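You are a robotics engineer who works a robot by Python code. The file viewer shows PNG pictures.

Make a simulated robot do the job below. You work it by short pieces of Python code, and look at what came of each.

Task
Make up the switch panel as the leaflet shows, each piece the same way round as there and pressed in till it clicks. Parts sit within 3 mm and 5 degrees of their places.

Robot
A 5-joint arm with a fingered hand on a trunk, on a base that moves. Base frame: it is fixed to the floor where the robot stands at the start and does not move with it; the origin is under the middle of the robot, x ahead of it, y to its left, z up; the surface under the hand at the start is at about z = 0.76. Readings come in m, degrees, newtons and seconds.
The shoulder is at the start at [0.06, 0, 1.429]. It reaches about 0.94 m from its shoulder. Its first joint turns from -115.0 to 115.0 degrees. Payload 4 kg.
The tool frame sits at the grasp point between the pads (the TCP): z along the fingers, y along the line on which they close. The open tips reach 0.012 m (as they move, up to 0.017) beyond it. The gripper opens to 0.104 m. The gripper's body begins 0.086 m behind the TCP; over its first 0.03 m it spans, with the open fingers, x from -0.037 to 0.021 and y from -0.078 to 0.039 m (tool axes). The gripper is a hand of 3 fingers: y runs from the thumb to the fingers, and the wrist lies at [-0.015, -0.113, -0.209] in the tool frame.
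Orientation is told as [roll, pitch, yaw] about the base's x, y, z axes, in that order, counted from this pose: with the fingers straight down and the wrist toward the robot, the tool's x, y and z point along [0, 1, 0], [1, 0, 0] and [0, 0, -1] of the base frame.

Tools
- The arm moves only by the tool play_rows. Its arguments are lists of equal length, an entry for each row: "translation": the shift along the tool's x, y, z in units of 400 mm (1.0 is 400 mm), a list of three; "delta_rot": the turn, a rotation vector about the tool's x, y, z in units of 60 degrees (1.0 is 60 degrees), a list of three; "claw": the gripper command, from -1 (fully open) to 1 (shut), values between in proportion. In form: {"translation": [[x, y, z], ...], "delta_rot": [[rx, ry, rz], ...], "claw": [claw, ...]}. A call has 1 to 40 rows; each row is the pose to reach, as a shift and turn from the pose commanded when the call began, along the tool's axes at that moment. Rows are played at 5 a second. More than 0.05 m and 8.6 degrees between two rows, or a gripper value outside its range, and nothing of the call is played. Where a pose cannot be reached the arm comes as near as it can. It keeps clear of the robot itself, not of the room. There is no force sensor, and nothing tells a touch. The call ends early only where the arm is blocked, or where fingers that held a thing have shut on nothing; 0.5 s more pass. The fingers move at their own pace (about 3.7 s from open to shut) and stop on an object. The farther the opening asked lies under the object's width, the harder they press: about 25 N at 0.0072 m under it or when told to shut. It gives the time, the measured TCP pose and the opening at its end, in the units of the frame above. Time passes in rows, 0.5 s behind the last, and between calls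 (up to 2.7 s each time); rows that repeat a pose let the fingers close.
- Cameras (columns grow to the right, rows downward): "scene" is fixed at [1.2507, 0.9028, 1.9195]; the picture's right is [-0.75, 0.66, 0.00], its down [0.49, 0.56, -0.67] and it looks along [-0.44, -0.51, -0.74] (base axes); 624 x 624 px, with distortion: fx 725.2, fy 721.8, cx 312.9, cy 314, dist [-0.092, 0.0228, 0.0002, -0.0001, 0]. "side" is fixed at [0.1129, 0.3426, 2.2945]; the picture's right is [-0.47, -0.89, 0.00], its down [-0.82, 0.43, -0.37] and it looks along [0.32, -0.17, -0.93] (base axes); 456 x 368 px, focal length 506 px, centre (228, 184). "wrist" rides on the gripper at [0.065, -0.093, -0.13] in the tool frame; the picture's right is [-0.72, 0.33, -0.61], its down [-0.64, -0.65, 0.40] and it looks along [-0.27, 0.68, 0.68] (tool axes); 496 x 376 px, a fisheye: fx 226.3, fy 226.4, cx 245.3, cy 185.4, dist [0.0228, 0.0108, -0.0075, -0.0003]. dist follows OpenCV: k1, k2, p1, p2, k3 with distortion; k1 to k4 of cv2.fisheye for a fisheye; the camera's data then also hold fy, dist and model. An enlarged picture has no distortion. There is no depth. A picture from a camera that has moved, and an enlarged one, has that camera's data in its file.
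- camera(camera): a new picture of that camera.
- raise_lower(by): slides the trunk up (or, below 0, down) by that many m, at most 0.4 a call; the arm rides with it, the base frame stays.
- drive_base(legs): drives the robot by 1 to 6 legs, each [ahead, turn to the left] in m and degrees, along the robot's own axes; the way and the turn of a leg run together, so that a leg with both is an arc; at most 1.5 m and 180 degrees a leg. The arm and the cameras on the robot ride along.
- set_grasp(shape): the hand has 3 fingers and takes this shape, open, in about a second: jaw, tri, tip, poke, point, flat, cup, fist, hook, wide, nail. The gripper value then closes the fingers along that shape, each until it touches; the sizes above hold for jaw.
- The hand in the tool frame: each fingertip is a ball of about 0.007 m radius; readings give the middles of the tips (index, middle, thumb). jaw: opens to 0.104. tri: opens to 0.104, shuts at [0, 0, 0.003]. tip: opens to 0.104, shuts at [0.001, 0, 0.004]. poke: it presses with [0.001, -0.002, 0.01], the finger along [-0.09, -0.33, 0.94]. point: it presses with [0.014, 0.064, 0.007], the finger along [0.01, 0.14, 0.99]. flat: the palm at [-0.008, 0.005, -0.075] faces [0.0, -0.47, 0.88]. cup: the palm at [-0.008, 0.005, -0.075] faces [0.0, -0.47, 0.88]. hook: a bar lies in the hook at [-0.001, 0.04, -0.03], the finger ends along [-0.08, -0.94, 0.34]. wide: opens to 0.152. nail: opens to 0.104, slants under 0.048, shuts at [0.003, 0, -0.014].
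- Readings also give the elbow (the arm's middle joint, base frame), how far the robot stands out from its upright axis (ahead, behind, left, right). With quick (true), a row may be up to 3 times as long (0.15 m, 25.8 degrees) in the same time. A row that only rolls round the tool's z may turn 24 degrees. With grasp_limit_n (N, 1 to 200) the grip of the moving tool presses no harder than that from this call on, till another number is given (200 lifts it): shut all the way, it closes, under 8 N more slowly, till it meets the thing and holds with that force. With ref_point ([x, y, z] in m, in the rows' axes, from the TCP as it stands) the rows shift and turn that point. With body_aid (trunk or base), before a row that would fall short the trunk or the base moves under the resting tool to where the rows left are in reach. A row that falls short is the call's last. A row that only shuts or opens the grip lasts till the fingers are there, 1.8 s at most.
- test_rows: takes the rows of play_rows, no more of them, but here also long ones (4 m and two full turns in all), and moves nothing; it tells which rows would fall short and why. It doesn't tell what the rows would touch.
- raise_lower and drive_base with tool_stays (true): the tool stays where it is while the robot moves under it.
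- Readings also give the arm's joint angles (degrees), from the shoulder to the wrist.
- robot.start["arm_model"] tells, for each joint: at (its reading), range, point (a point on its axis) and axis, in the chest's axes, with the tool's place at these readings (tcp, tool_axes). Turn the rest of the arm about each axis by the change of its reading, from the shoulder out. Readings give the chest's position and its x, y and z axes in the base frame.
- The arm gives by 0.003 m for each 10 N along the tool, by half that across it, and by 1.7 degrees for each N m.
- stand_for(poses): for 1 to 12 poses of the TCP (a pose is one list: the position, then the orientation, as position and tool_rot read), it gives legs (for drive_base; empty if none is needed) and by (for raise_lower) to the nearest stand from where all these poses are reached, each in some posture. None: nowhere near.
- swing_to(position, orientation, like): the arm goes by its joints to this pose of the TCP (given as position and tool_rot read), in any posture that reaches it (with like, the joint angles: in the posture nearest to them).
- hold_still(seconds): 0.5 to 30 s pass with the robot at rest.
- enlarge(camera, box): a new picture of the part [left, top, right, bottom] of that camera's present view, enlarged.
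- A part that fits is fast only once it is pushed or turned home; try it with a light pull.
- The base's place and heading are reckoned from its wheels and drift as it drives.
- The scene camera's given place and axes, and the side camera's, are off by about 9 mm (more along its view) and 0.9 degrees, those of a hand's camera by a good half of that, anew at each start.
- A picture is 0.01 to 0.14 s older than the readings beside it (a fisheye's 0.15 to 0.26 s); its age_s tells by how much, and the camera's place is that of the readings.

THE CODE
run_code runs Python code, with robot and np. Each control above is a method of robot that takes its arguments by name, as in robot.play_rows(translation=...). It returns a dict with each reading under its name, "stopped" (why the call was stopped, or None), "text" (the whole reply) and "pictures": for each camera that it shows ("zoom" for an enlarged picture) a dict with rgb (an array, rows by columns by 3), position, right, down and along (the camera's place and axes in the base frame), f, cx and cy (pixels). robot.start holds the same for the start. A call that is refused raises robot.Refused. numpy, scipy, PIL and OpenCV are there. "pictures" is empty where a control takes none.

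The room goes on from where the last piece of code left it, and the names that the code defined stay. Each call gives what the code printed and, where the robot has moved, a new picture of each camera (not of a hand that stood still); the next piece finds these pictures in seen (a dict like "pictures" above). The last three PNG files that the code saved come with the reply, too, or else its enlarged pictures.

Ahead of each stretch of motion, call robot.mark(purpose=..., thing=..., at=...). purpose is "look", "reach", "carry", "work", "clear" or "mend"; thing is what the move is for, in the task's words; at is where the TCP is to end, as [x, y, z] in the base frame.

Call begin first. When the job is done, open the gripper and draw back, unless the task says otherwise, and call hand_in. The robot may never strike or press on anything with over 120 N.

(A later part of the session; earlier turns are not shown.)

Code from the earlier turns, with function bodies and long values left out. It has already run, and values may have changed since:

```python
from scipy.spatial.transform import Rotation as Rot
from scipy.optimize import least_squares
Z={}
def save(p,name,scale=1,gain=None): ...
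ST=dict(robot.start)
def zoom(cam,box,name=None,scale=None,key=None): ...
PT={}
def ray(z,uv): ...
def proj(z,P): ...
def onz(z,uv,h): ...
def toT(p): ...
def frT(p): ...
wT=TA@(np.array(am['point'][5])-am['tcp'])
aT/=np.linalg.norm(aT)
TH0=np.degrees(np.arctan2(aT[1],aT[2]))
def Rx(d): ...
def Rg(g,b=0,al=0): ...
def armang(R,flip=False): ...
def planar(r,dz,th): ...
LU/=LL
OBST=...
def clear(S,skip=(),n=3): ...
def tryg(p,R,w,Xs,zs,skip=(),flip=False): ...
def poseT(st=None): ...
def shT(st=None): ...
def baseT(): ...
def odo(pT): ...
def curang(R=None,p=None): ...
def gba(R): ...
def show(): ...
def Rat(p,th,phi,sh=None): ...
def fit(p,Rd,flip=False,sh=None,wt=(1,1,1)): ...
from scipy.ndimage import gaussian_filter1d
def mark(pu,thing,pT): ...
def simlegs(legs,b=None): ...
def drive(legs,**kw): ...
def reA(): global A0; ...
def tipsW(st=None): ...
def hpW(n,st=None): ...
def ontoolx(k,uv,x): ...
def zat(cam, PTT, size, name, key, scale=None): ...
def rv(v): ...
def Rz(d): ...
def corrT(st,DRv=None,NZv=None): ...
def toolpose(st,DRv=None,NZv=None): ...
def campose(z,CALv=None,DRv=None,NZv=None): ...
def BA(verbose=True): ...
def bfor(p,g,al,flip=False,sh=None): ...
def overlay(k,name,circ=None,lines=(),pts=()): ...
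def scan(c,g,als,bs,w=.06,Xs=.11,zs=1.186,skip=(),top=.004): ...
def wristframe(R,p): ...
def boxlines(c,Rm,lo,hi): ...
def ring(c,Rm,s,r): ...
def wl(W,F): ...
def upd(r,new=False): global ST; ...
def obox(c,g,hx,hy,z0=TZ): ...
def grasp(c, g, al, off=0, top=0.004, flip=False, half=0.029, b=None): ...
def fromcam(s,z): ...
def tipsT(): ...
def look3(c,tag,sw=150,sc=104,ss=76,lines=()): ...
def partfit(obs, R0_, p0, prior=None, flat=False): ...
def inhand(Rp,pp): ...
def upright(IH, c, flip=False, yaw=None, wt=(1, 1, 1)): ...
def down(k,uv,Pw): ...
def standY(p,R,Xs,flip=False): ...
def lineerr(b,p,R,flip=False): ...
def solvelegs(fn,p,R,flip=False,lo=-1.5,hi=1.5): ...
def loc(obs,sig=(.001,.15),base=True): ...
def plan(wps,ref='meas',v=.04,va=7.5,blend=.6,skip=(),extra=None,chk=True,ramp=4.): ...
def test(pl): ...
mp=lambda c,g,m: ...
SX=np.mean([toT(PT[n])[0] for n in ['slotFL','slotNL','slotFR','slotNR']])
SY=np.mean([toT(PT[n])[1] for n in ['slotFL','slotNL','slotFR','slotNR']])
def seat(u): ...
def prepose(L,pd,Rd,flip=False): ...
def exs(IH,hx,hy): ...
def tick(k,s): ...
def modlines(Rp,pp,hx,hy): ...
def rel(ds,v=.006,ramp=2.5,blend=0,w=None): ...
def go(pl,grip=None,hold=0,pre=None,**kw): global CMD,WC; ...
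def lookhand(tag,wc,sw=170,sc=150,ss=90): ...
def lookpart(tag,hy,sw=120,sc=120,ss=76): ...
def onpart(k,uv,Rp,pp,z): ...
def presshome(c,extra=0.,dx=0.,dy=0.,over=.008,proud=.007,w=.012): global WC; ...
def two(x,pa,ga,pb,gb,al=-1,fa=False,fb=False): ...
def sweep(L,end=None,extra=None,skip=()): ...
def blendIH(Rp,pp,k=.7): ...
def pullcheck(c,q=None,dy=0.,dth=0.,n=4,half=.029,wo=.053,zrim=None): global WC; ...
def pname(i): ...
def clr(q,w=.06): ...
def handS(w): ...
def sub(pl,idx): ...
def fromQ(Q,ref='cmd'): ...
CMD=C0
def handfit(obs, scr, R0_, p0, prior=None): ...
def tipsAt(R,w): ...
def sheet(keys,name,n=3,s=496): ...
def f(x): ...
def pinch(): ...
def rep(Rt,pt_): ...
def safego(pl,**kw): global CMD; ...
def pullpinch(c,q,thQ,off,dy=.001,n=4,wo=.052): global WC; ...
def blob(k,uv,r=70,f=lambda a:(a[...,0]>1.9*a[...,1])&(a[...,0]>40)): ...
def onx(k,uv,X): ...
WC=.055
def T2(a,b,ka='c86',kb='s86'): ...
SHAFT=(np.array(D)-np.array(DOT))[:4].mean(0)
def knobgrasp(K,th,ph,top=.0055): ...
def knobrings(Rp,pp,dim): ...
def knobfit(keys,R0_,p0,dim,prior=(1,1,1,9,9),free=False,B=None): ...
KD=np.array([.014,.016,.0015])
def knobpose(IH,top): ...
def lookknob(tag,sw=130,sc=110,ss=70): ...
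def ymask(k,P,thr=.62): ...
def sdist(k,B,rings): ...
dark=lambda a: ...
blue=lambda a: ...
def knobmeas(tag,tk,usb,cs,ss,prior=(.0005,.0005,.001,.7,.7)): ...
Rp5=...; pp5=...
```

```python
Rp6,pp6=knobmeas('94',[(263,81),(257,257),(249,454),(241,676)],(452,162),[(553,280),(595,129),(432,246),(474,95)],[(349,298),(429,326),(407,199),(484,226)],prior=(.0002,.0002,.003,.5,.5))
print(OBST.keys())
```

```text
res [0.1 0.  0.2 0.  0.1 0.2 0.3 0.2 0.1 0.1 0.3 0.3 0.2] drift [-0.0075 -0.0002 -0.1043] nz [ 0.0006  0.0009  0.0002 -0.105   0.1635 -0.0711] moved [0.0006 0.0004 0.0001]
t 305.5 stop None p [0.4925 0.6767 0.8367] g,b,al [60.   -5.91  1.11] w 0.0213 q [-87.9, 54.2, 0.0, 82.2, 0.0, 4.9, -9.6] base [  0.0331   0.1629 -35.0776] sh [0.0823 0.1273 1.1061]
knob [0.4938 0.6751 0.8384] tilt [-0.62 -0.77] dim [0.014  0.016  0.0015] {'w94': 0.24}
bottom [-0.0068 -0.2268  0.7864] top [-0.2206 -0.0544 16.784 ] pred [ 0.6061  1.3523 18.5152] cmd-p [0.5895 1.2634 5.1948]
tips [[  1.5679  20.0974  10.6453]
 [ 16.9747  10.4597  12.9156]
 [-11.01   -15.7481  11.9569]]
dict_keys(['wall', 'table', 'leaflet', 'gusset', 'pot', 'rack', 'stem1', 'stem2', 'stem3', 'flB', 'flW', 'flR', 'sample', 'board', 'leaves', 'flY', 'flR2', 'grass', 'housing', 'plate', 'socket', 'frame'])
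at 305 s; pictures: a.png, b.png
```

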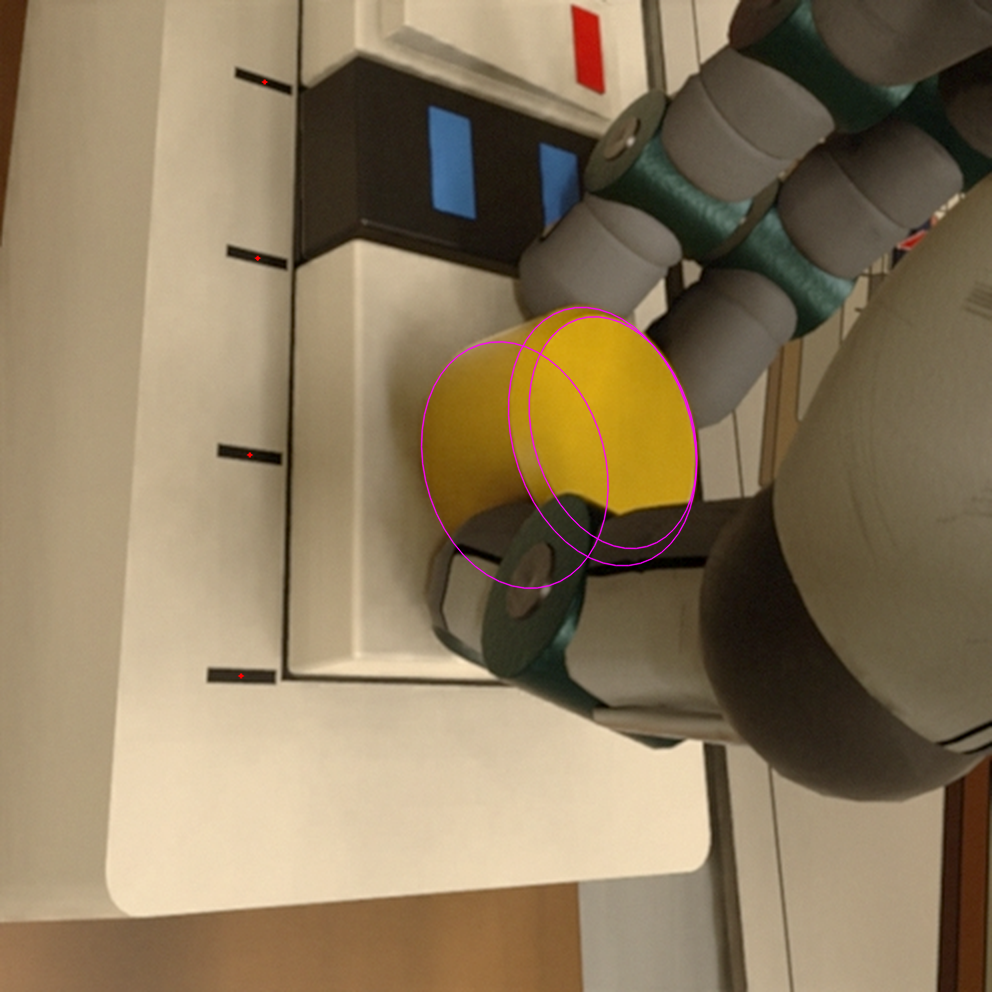

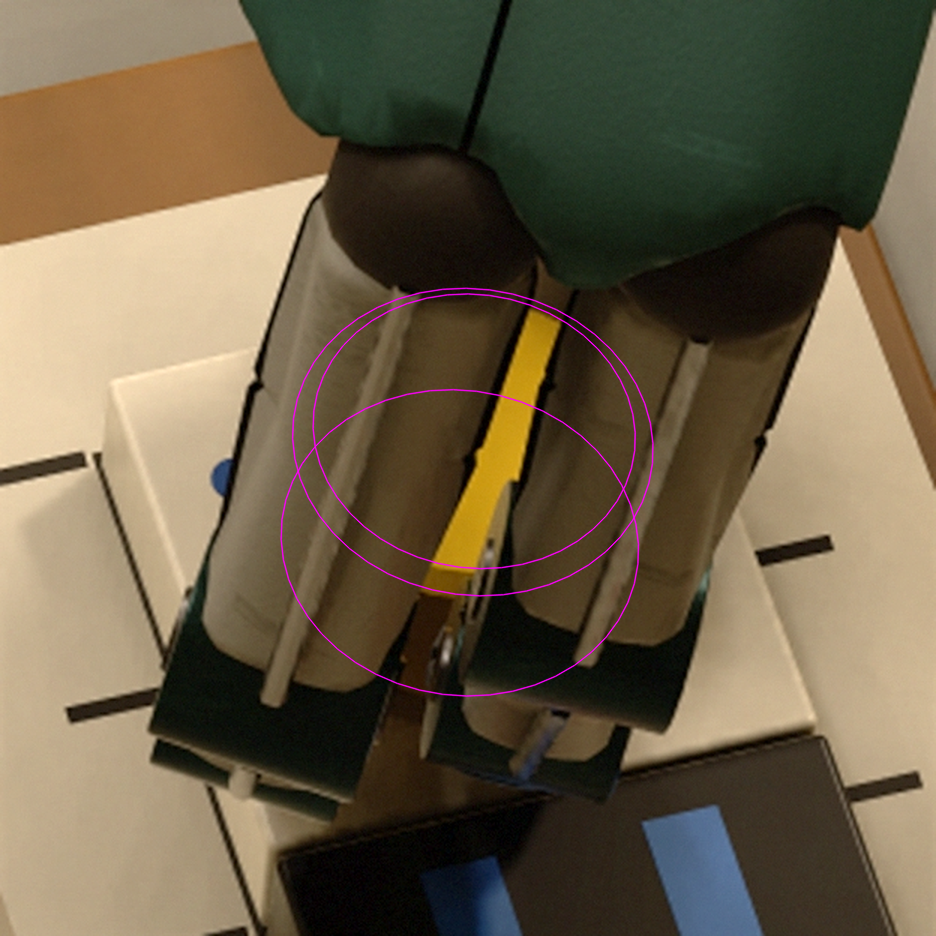

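```python
go(rel([[0,0,.0025]],v=.004),hold=0)
lookknob('95')
zat('scene',SHAFT+[0,0,.012],40,None,'c95z'); overlay('c95z','c.png',None,knobrings(Rp5,pp5,KD),[])
```

```text
t 306.3 stop None p [0.4923 0.6778 0.8389] g,b,al [60.13 -5.88  1.13] w 0.0222 q [-87.9, 53.9, 0.0, 82.3, 0.0, 5.0, -9.6] base [  0.0331   0.1629 -35.0776] sh [0.0824 0.1273 1.1061]
err mm [-0.7 -0.2 -5.5] deg [-0.12  0.24 -0.1 ]
ticks [(4, 'F', [575, 62]), (5, 'F', [583, 201]), (5, 'N', [255, 96]), (6, 'F', [592, 352]), (6, 'N', [247, 272]), (7, 'F', [601, 517]), (7, 'N', [239, 468]), (8, 'F', [611, 699]), (8, 'N', [229, 689])]
at 306 s; pictures: scene, wrist, side, a.png, b.png, c.png
```

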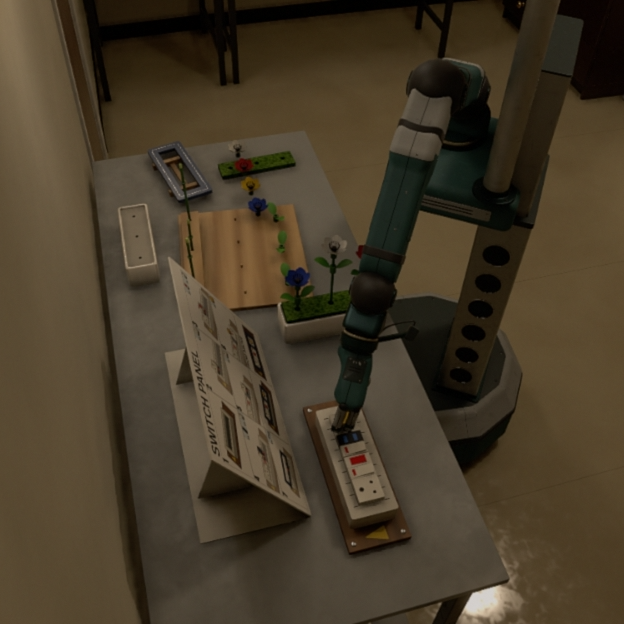

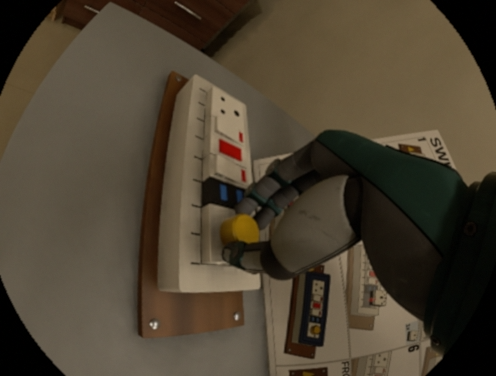

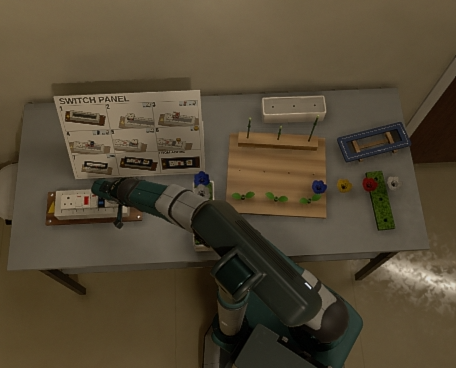

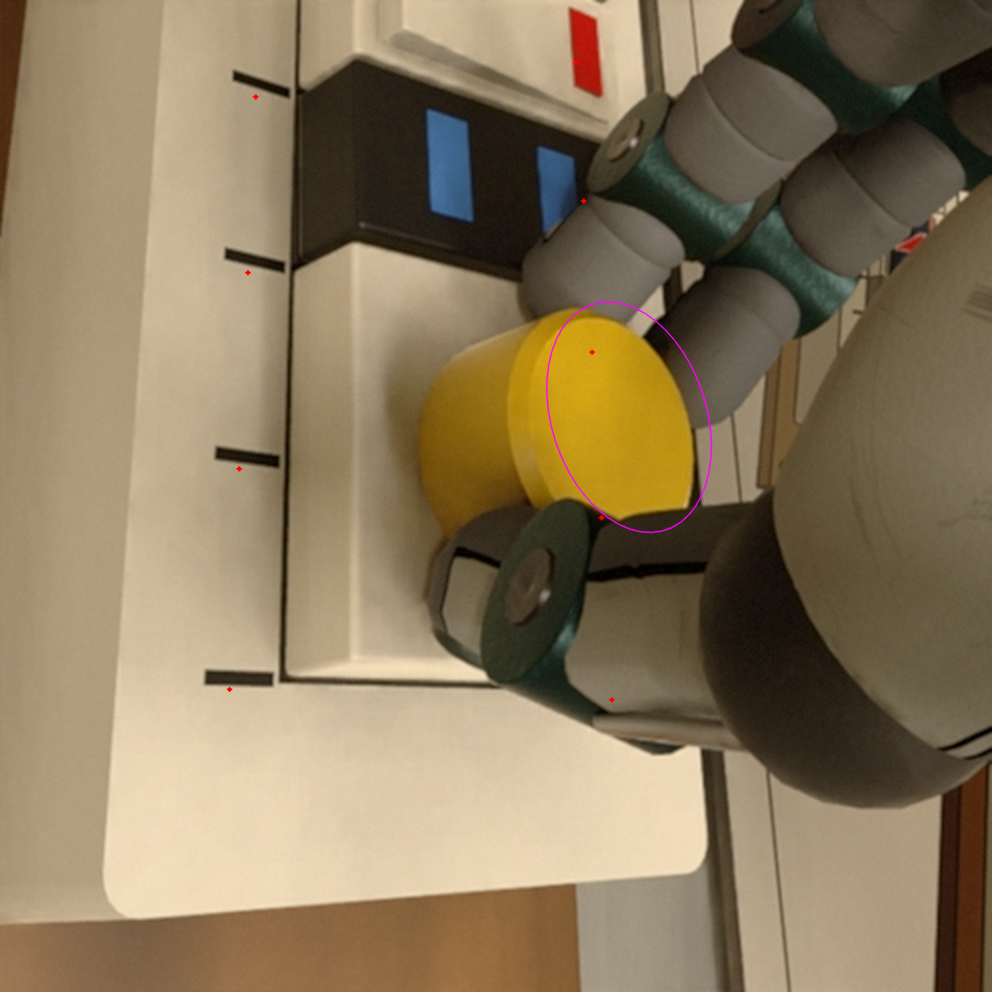

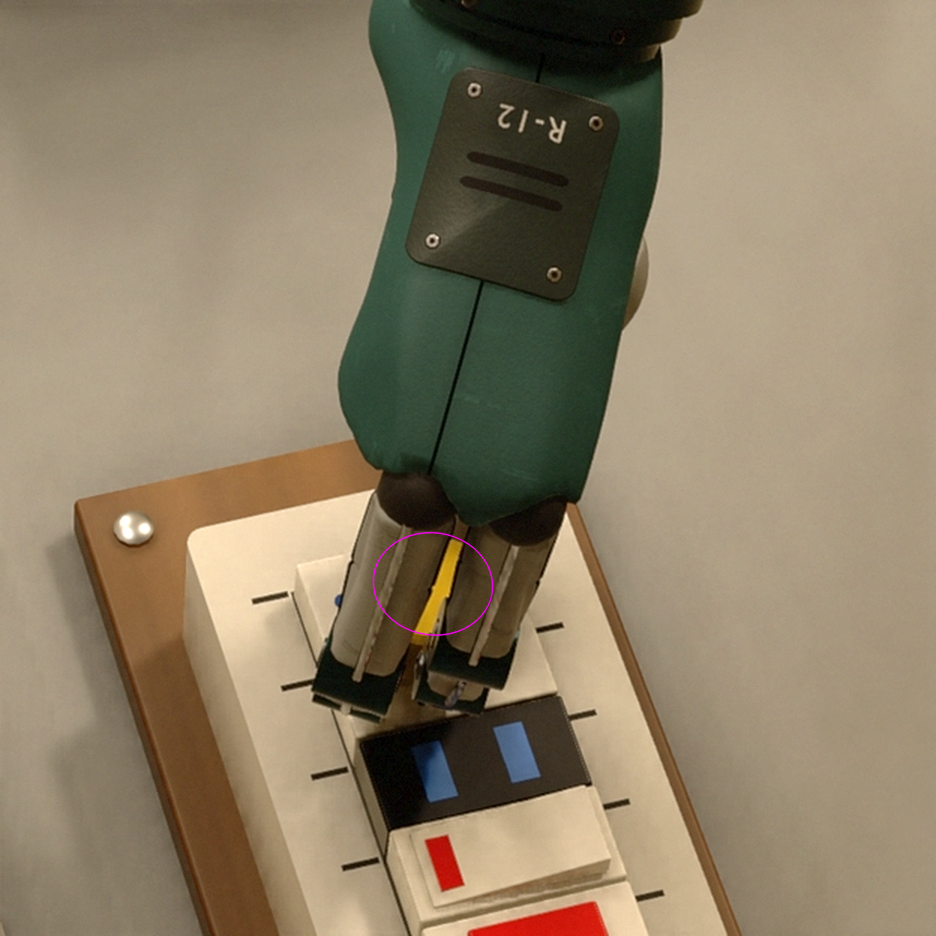

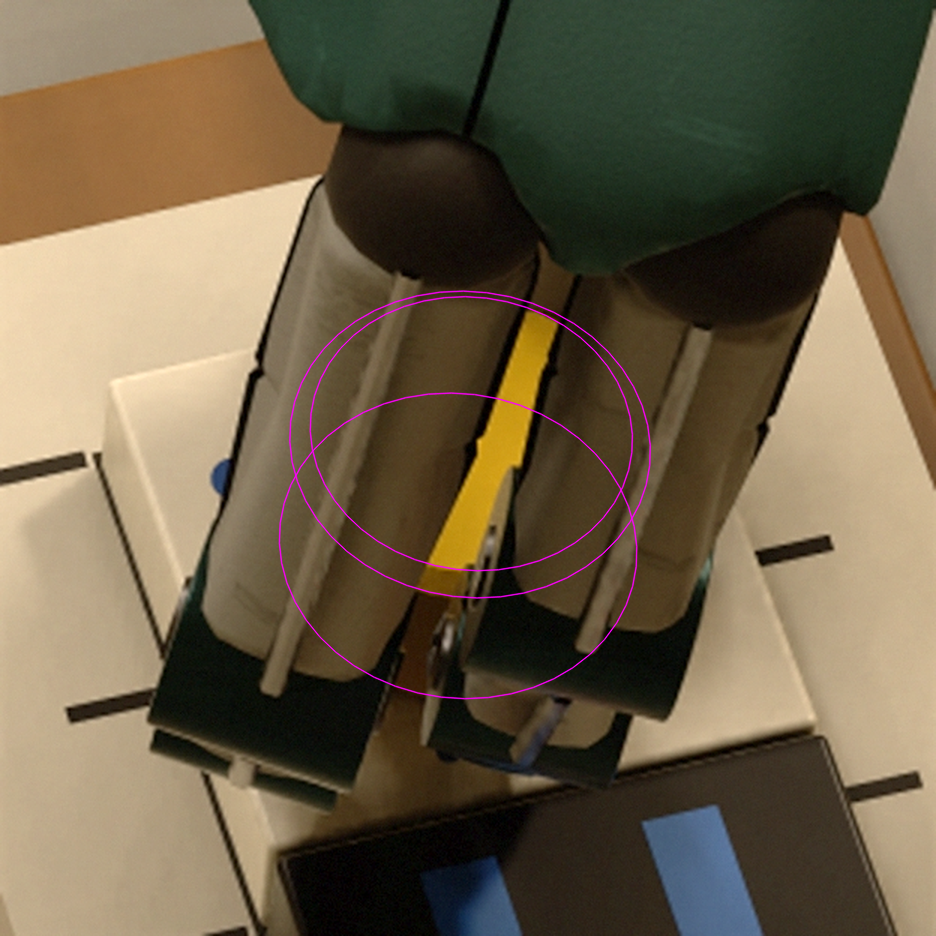

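```python
FC=np.array([.668,-.173,.786])
zat('scene',FC,84,'a.png','cF1'); zat('side',FC,92,'b.png','sF1')
for n in ('frFL','frNL','frFR','frNR','hole1','hole2','hole3'): print(n,toT(PT[n]),proj('cF1',PT[n]).round(),proj('sF1',PT[n]).round())
zoom('wrist',[268,258,348,366],'c.png',key='wleaf95')
print(list(PT.keys()))
```

```text
frFL [ 0.6702 -0.08    0.7862] [523. 721.] [177. 374.]
frNL [ 0.6258 -0.0897  0.786 ] [713. 664.] [225. 494.]
frFR [ 0.7103 -0.2567  0.786 ] [240. 284.] [682. 243.]
frNR [ 0.6653 -0.2665  0.7861] [423. 233.] [735. 362.]
hole1 [ 0.5386 -0.161   0.7739] [1035.  460.] [472. 743.]
hole2 [ 0.4687 -0.1649  0.7736] [1322.  408.] [518. 944.]
hole3 [ 0.399  -0.1685  0.7737] [1605.  355.] [ 566. 1151.]
['screwFL', 'screwNL', 'screwFR', 'screwNR', 'slotFL', 'slotNL', 'slotFR', 'slotNR', 'dimbig', 'dimsmall', 'usb1', 'usb2', 'sockE', 'sock1', 'sock2', 'knob', 'swBred', 'frFL', 'frNL', 'frFR', 'frNR', 'hole1', 'hole2', 'lamp1', 'lamp2', 'lamp3', 'lamp4', 'swAred', 'leafTR', 'leafTL', 'leafBL', 'leafbaseR', 'peg1', 'peg2', 'leaf2', 'stem1', 'stem2', 'stem3', 'flB', 'flW', 'flR', 'boardNL', 'boardNR', 'tabNL', 'tabFR', 'tabNR', 'hole3', 'swA1', 'swA2', 'swA3', 'swA4', 'sockEb', 'sock1b', 'sock2b']
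at 306 s; pictures: a.png, b.png, c.png
```

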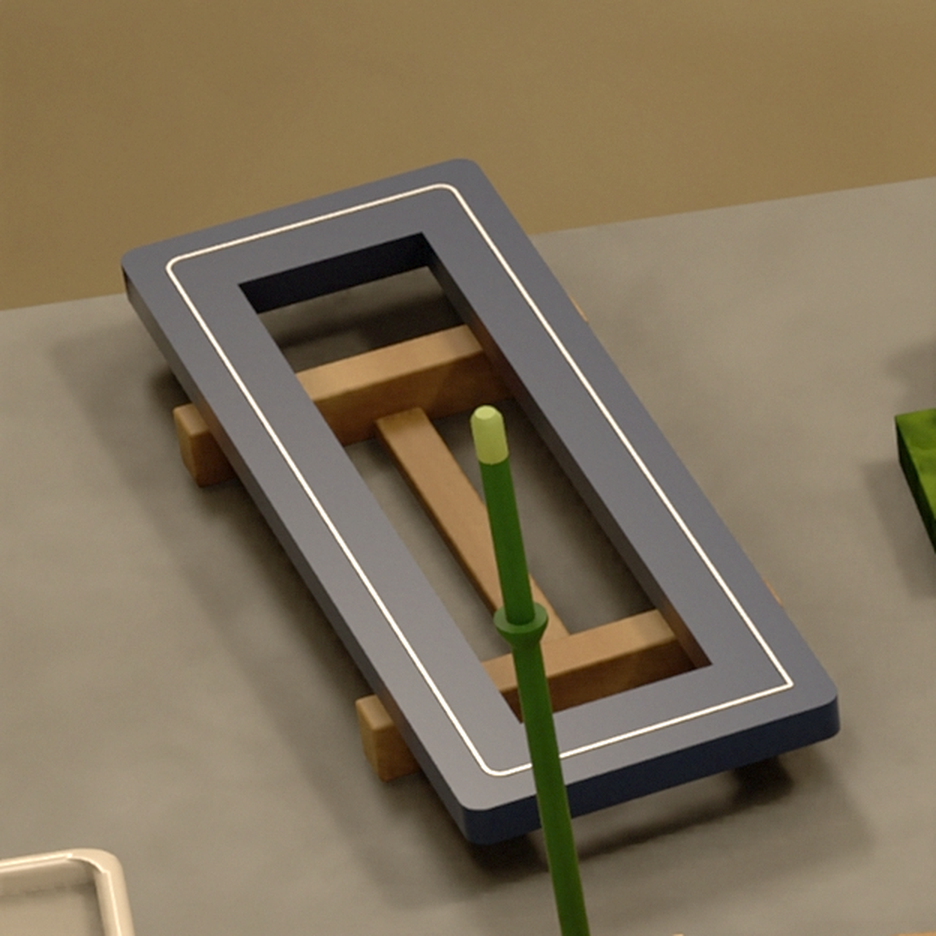

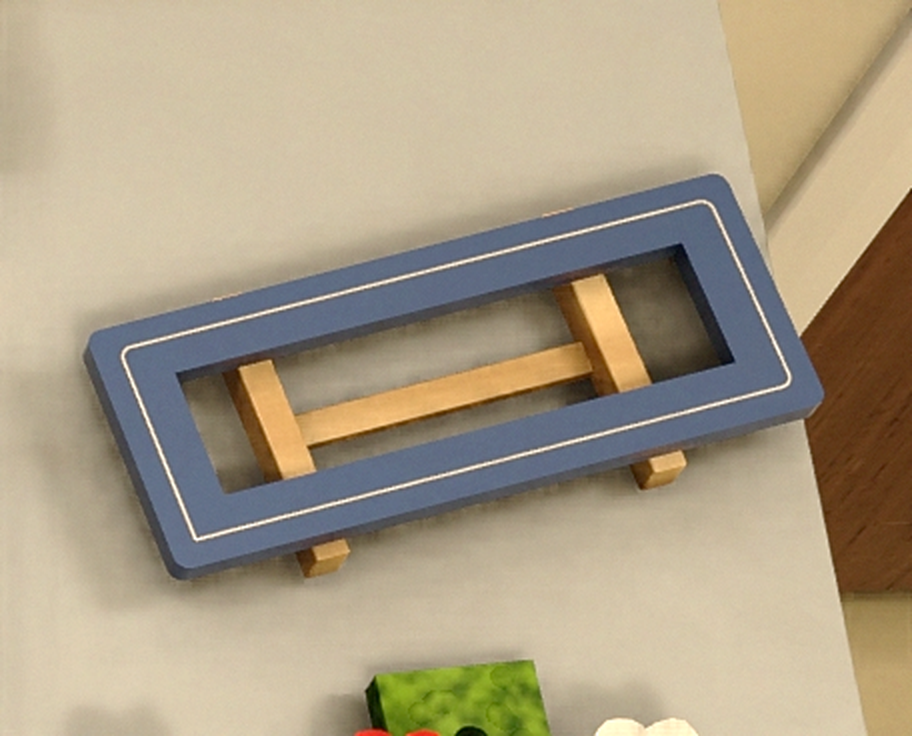

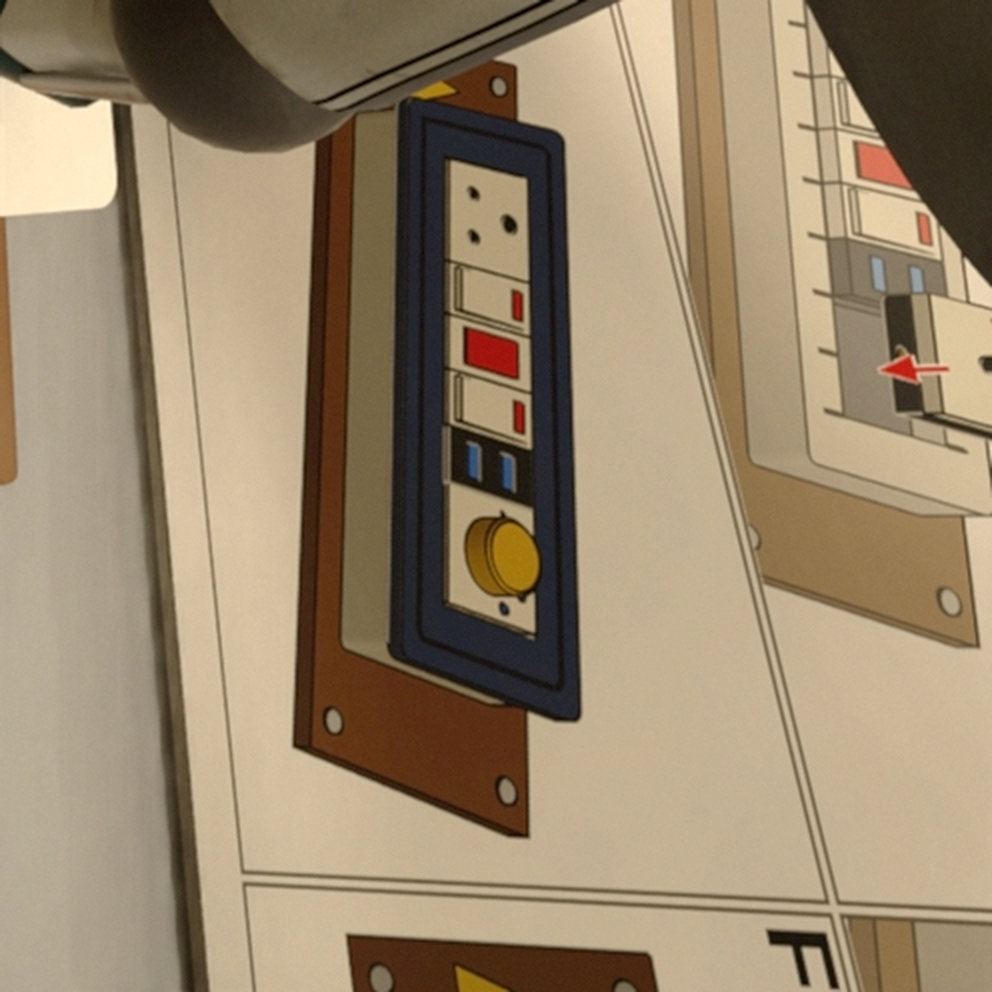

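```python
from scipy.ndimage import map_coordinates
def img(k): return np.array(save(Z[k],None,Z[k]['scale'])).astype(float)
def edgepts(k,A,B,kind='edge',n=24,rad=7,lo=.08,hi=.92,thr=3):
    a=img(k); out=[]
    for t in np.linspace(lo,hi,n):
        P=A+(B-A)*t; u=proj(k,frT(P)); d=proj(k,frT(P+(B-A)*.01))-u; d/=np.linalg.norm(d); nn=np.array([-d[1],d[0]])
        if not(rad+4<u[0]<a.shape[1]-rad-4 and rad+4<u[1]<a.shape[0]-rad-4): continue
        s=np.arange(-rad-6,rad+6.01,.25); pr=0
        for o in (-3,-1.5,0,1.5,3):
            q=u+d*o+s[:,None]*nn; pr=pr+np.stack([map_coordinates(a[...,c],[q[:,1],q[:,0]],order=1,mode='nearest') for c in range(3)],1)/5
        if kind=='ridge': g=gaussian_filter1d(pr[:,0],4)-gaussian_filter1d(pr[:,0],16)
        else: g=np.linalg.norm(gaussian_filter1d(pr,4,axis=0,order=1),axis=1)*4
        g[abs(s)>rad]=0; i=g.argmax()
        if g[i]>(10 if kind=='ridge' else thr) and abs(s[i])<rad-.3: out.append(u+s[i]*nn)
    return out
def rect(hx,hy,z): 
    V=np.array([[hx,hy,z],[-hx,hy,z],[-hx,-hy,z],[hx,-hy,z]]); return {'L':(V[0],V[1]),'N':(V[1],V[2]),'R':(V[2],V[3]),'F':(V[3],V[0])}
def fmodel(d):
    M={}
    for n,(hx,hy,z) in dict(i=(d[0],d[1],0),o=(d[2],d[3],0),w=(d[4],d[5],.0002),ib=(d[0],d[1],-d[6]),ob=(d[2],d[3],-d[6])).items():
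        for s,l in rect(hx,hy,z).items(): M[n+s]=l
    return M
def framefit(use,R0_,p0,d0,free=False,flat=False,rad=(12,6,4),prior=None,show_=True):
    x=np.zeros(13); un=lambda x:(rv(x[3:6])@R0_,p0+x[:3],np.array(d0)+x[6:])
    pr=np.r_[prior if prior is not None else [1,1,1]+[.001 if flat else 90]*2+[90],[1 if free else 1e-7]*7]
    for r_ in rad:
        R,p,d=un(x); M=fmodel(d); O=[]
        for k,ns in use.items():
            for n in ns.split():
                lo,hi=.08,.92
                if ':' in n: n,lo,hi=n.split(':'); lo=float(lo); hi=float(hi)
                for uv in edgepts(k,p+R@M[n][0],p+R@M[n][1],'ridge' if n[0]=='w' else 'edge',24 if n[-1] in 'NF' else 14,r_,lo,hi):
                    o,dd=ray(k,uv); O.append((k,n,toT(o),toT(dd),uv))
        oo=np.array([o[2] for o in O]); dd=np.array([o[3] for o in O])
        def f(x):
            R,p,d=un(x); M=fmodel(d); A=np.array([M[o[1]][0] for o in O])@R.T+p; B=np.array([M[o[1]][1] for o in O])@R.T+p
            nn=np.cross(B-A,dd); nn/=np.linalg.norm(nn,axis=1)[:,None]; return np.r_[((A-oo)*nn).sum(1)/.0002,x/pr]
        s=least_squares(f,x,x_scale=[.001]*3+[1]*3+[.001]*7,loss='cauchy',f_scale=1.5); x=s.x
    R,p,d=un(x); res={}
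    for o,r in zip(O,s.fun): res.setdefault(o[0]+' '+o[1],[]).append(r*.2)
    if show_: print('frame',p,'tiltX,tiltY,yaw',np.round(Rot.from_matrix(R).as_euler('zyx',degrees=True)[::-1],2),'dims',np.round(d*1000,2)); print({k:(len(v),round(float(np.median(v)),2)) for k,v in res.items()})
    return R,p,d
def flines(R,p,d,ns=None): return [[p+R@a,p+R@b] for n,(a,b) in fmodel(d).items() if ns is None or n[:-1] in ns]
for uv in ((90,335),(720,173),(823,402),(180,572),(195,540),(122,352)): print((toT(onz('sF1',uv,.786))-FC)@Rz(12.7))
FD=[.0229,.0906,.0435,.115,.0355,.104,.010]
RF,pF,FD=framefit({'cF1':'wL wN wR wF iL iN iR iF oL oN oR oF ibR obL obF','sF1':'wL wN wR wF iL iN iR iF oL oN oR oF ibR obL'},Rz(12.7),FC,FD,free=True,flat=True)
overlay('cF1','a.png',None,flines(RF,pF,FD)); overlay('sF1','b.png',None,flines(RF,pF,FD))
```

```text
[0.0439 0.1133 0.    ]
[ 0.0441 -0.1137  0.    ]
[-0.0449 -0.1131  0.    ]
[-0.0454  0.1149  0.    ]
[-0.0359  0.1061  0.    ]
[0.0351 0.1052 0.    ]
frame [ 0.6682 -0.1731  0.7859] tiltX,tiltY,yaw [-0.    0.   12.65] dims [ 23.21  90.86  45.09 115.2   35.99 106.     9.64]
{'cF1 wL': (12, -0.45), 'cF1 wN': (24, 0.04), 'cF1 wR': (14, 0.58), 'cF1 wF': (24, -0.05), 'cF1 iL': (13, -0.23), 'cF1 iN': (24, -0.13), 'cF1 iR': (14, 0.29), 'cF1 iF': (24, 0.1), 'cF1 oL': (13, -0.18), 'cF1 oN': (24, -0.2), 'cF1 oR': (14, 0.23), 'cF1 oF': (24, 0.07), 'cF1 ibR': (14, 0.18), 'cF1 obL': (13, -0.07), 'cF1 obF': (22, 0.18), 'sF1 wL': (14, 0.01), 'sF1 wN': (24, -0.02), 'sF1 wR': (14, -0.01), 'sF1 wF': (24, 0.02), 'sF1 iL': (14, 0.29), 'sF1 iN': (24, 0.23), 'sF1 iR': (14, -0.17), 'sF1 iF': (24, -0.15), 'sF1 oL': (14, 0.09), 'sF1 oN': (24, 0.14), 'sF1 oR': (14, -0.37), 'sF1 oF': (24, -0.23), 'sF1 ibR': (14, -0.25), 'sF1 obL': (14, 0.09)}
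at 306 s; pictures: a.png, b.png
```

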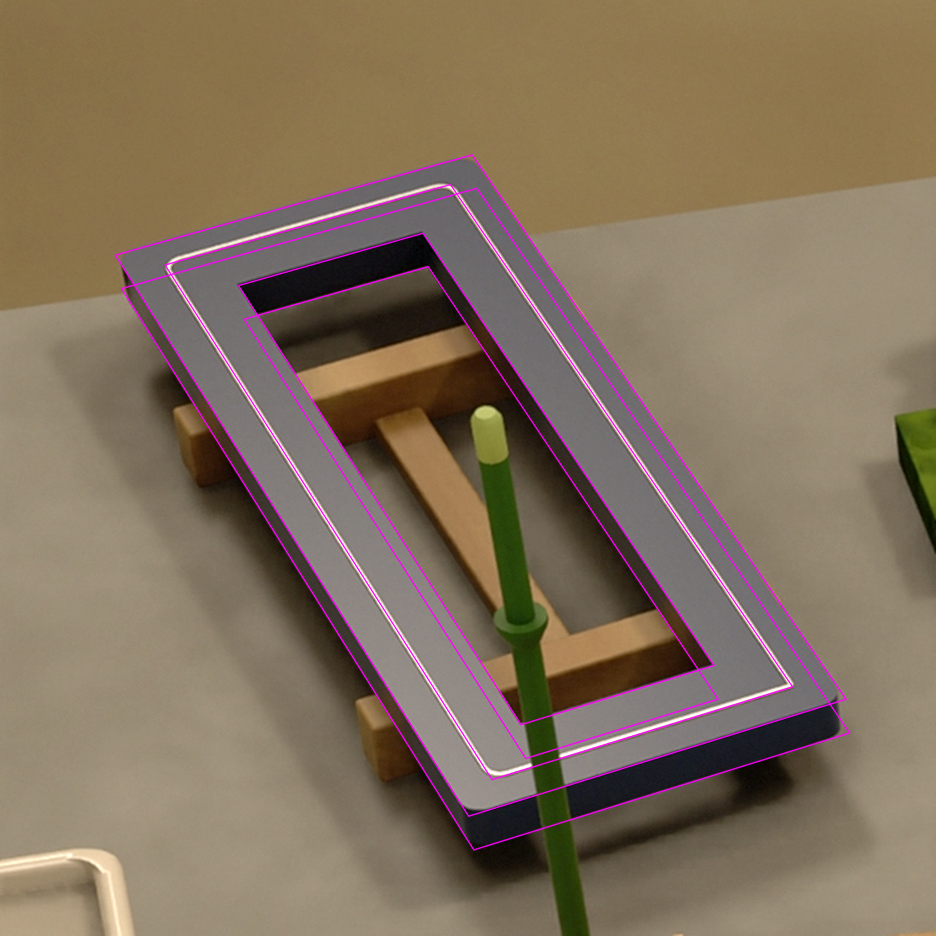

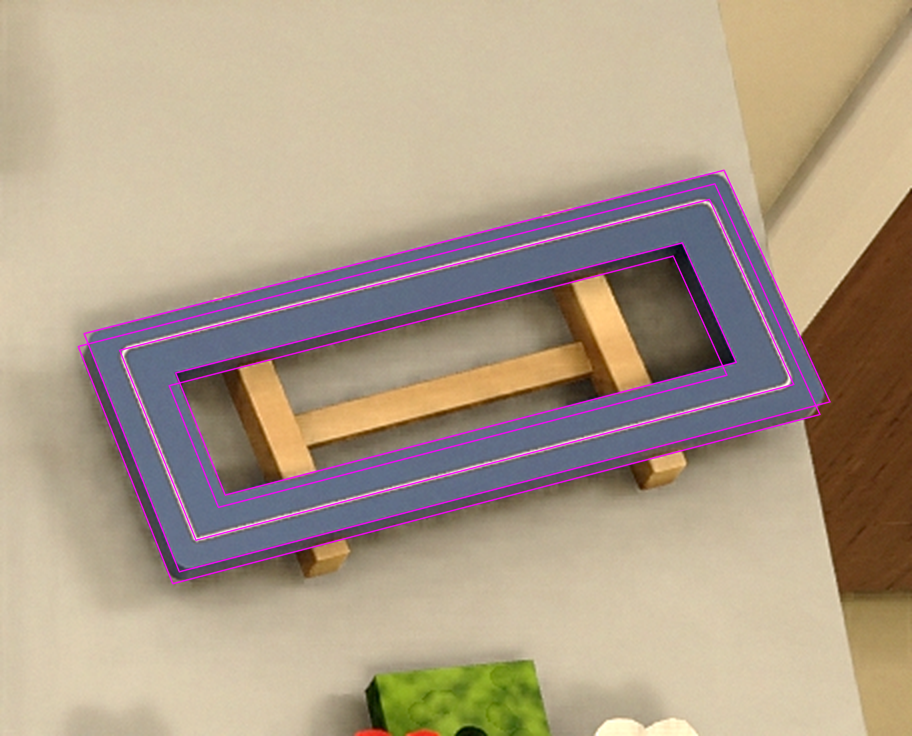

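```python
print(ST['text'][:1500] if 'text' in ST else ST)
print(aT,wT,TH0)
Rd=Rg(12.65,0,0); print(armang(Rd)); pd=np.r_[pF[:2],pF[2]-.005+.004]
for L in ([[0,-61],[None,10]],[[0,-58],[None,0]],[[0,-64],[None,14]]):
    LL=solvelegs(lambda x:[L[0],[x,L[1][1]]],pd,Rd)
for r in (.38,.42,.46,.5,.55): print(r,planar(r,1.03-1.107,37),planar(r,1.27-1.107,37))
```

```text
time_s: 306.3
position: [0.7379, 0.4109, 0.8388]
tool_rot: [-5.9, -1.3, 35.6]
gripper_width: 0.0222
shape: jaw
fingertips: [[0.007, 0.0176, 0.0041], [-0.0113, 0.017, 0.0037], [-0.0002, -0.0197, 0.0028]]
joint angles: [-87.9, 53.9, 0.0, 82.3, 0.0, 5.0, -9.6]
elbow: [0.396, 0.2189, 1.2737]
joints allow a turn about the tool's z of: [0.0, 0.0]
trunk travel left (down, up): [-0.619, 0.371]
robot x, y, heading: [0.1057, 0.1343, -59.7]
stands out: [0.286, 0.286, 0.744, 0.326]
chest position: [0.1057, 0.1334, 1.1061]
chest axes: [[0.5, -0.866, 0.0], [0.866, 0.5, -0.0005], [0.0004, 0.0003, 1.0]]
[-0.      0.6019  0.7986] [-0.0151 -0.1135 -0.2093] 37.00270810718968
(np.float64(12.646637505088632), np.float64(37.00270815461324), np.float64(-0.0026853121884994353))
legs [[0.0, -61.0], [0.4357, 10.0]] 
 [[  0.0331   0.1629 -96.0776]
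 [  0.0249  -0.2722 -86.0776]] r 0.5449473823724298 psi 12.646637505088632
legs [[0.0, -58.0], [0.4407, 0.0]] 
 [[  0.0331   0.1629 -93.0776]
 [  0.0094  -0.2772 -93.0776]] r 0.5683196121651075 psi 12.646637505088632
legs [[0.0, -64.0], [0.438, 14.0]] 
 [[  0.0331   0.1629 -99.0776]
 [  0.0172  -0.2737 -85.0776]] r 0.5517233116269721 psi 12.646637505088632
0.38 (np.float64(37.01303828995831), np.float64(124.85910953859016), np.float64(-18.912147828548463), np.float64(43.30303828995831)) (np.float64(5.097129252058706), np.float64(119.69031932962), np.float64(18.172551418321312), np.float64(11.387129252058706))
0.42 (np.float64(40.17687333038068), np.float64(116.9095393427294), np.float64(-14.126412673110089), np.float64(46.46687333038068)) (np.float64(11.19855192598358), np.float64(111.94096565566976), np.float64(19.82048241834668), np.float64(17.48855192598358))
0.46 (np.float64(43.729324702136445), np.float64(108.48182546874511), np.float64(-9.251150170881552), np.float64(50.019324702136444)) (np.float64(17.262629191121093), np.float64(103.61374723592667), np.float64(22.08362357295224), np.float64(23.552629191121092))
0.5 (np.float64(47.70899934285639), np.float64(99.43384050921613), np.float64(-4.1828398520725125), np.float64(53.998999342856386)) (np.float64(23.434986619818858), np.float64(94.55526636344942), np.float64(24.969747016731723), np.float64(29.724986619818857))
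0.55 (np.float64(53.42848801640592), np.float64(86.8979366755732), np.float64(2.6335753080208724), np.float64(59.71848801640592)) (np.float64(31.589400773046336), np.float64(81.79142077304036), np.float64(29.579178453913308), np.float64(37.879400773046335))
at 306 s; pictures: none, as the robot has not moved
```

```python
L=solvelegs(lambda x:[[0,-66],[x,12]],pd,Rd)
pp_,th_,ph_=prepose(L,pd-Rz(12.65)[:,0]*.05,Rd); print(pp_,th_,ph_)
W0=WC; WC=.034
_,th0,ph0=curang(*CMD)
plR=plan([[*(CMD[1]+[0,0,.06]),th0,ph0,.045],[pp_[0],pp_[1],1.05,th_,ph_,.104]],ref='cmd',skip=('socket','housing'))
WC=W0
print(test(plR)); sweep(L,plR['end']); print(np.round(plR['Q'],3))
```

```text
legs [[0.0, -66.0], [0.4452, 12.0]] 
 [[   0.0331    0.1629 -101.0776]
 [  -0.0063   -0.2797  -89.0776]] r 0.5800818022404144 psi 12.646637505088632
[0.3234 0.7253 0.7849] 37.00270815461324 -0.0026853121884994353
Traceback (most recent call last):
  File "code44", line 25, in plan
    for d,k in clear(S,skip):
               ~~~~~^^^^^^^^
  File "code15", line 49, in clear
    d={k:float((f(S[:,:3])-S[:,3]).min()) for k,f in OBST.items() if k not in skip}
                ~^^^^^^^^^
  File "code15", line 38, in <lambda>
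    leaflet=lambda P:box(np.c_[(P-[.591,0,.7643])@LU,P[:,1],(P-[.591,0,.7643])@LN],[0,.388,0],[LL,.809,.005]),
                     ~~~^^^^^^^^^^^^^^^^^^^^^^^^^^^^^^^^^^^^^^^^^^^^^^^^^^^^^^^^^^^^^^^^^^^^^^^^^^^^^^^^^^^^^
  File "code15", line 32, in box
    q=np.maximum(np.array(lo)-P,P-np.array(hi)); return np.linalg.norm(np.maximum(q,0),axis=1)+np.minimum(q.max(1),0)
                                  ~~~~~~~~^^^^
ValueError: setting an array element with a sequence. The requested array has an inhomogeneous shape after 1 dimensions. The detected shape was (3,) + inhomogeneous part.
at 306 s; pictures: none, as the robot has not moved
```

```python
LL=float((toT(PT['leafTR'])-[.591,0,.7643])@LU); print(LL,W0)
WC=.034
plR=plan([[*(CMD[1]+[0,0,.06]),th0,ph0,.045],[pp_[0],pp_[1],1.05,th_,ph_,.104]],ref='cmd',skip=('socket','housing'))
WC=.012
print(test(plR)); sweep(L,plR['end']); print(np.round(plR['Q'],3))
```

```text
0.29994226325717976 0.012000000000000004
10 rows; clearance [((79, 0), 'plate'), ((91, 0), 'table'), ((105, 0), 'gusset'), ((181, 3), 'flW')]
True
sweep [(64, 'leaflet'), (74, 'stem3'), (77, 'gusset')]
[[ 0.493  0.678  0.86  38.767 -9.641  0.037]
 [ 0.489  0.679  0.891 38.731 -9.444  0.043]
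 [ 0.469  0.685  0.924 38.52  -8.293  0.053]
 [ 0.44   0.693  0.949 38.222 -6.664  0.063]
 [ 0.411  0.701  0.975 37.918 -5.006  0.073]
 [ 0.382  0.709  1.    37.615 -3.347  0.084]
 [ 0.353  0.717  1.025 37.311 -1.688  0.094]
 [ 0.335  0.722  1.04  37.125 -0.67   0.1  ]
 [ 0.326  0.724  1.048 37.031 -0.16   0.103]
 [ 0.323  0.725  1.05  37.003 -0.003  0.104]]
at 306 s; pictures: scene, wrist, side
```

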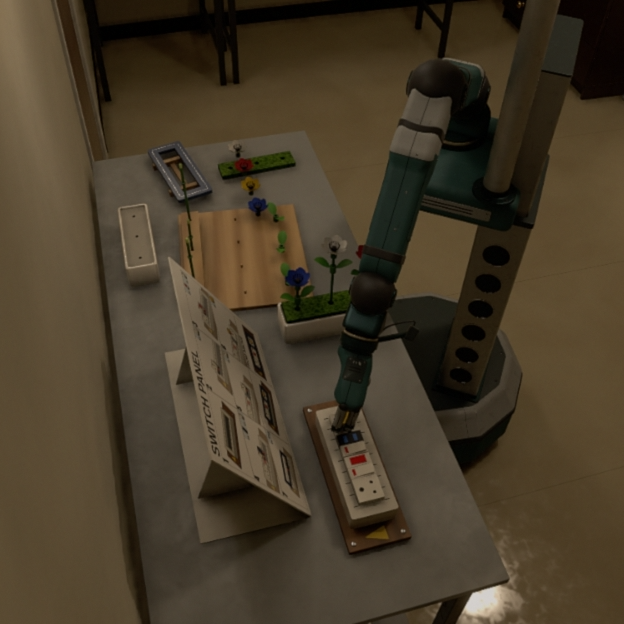

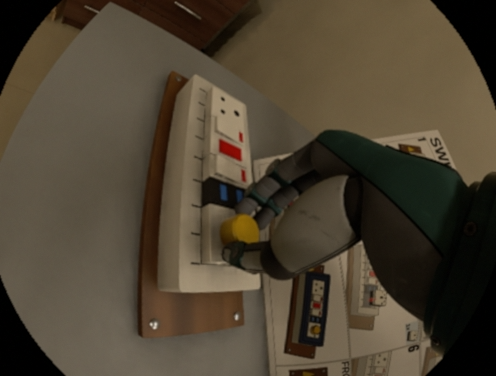

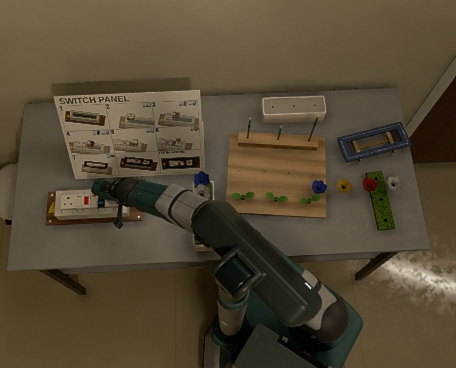

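```python
mark('clear','knob',plR['end'][1])
go(plR,pre=.034)
MC=np.array([SX,SY,.8216])
zat('scene',MC,110,'a.png','cM1'); zat('side',MC,84,'b.png','sM1'); zat('wrist',MC,130,'c.png','wM1')
```

```text
t 309.5 stop None p [0.3218 0.7249 1.0465] g,b,al [66.73  0.06 -0.58] w 0.1037 q [-102.2, 29.3, 0.0, 87.7, 0.0, 26.4, 0.0] base [  0.0331   0.1629 -35.0776] sh [0.0822 0.1272 1.1062]
err mm [-1.6 -0.4 -3.5] deg [-0.51  0.28  0.03]
at 310 s; pictures: scene, wrist, side, a.png, b.png, c.png
```

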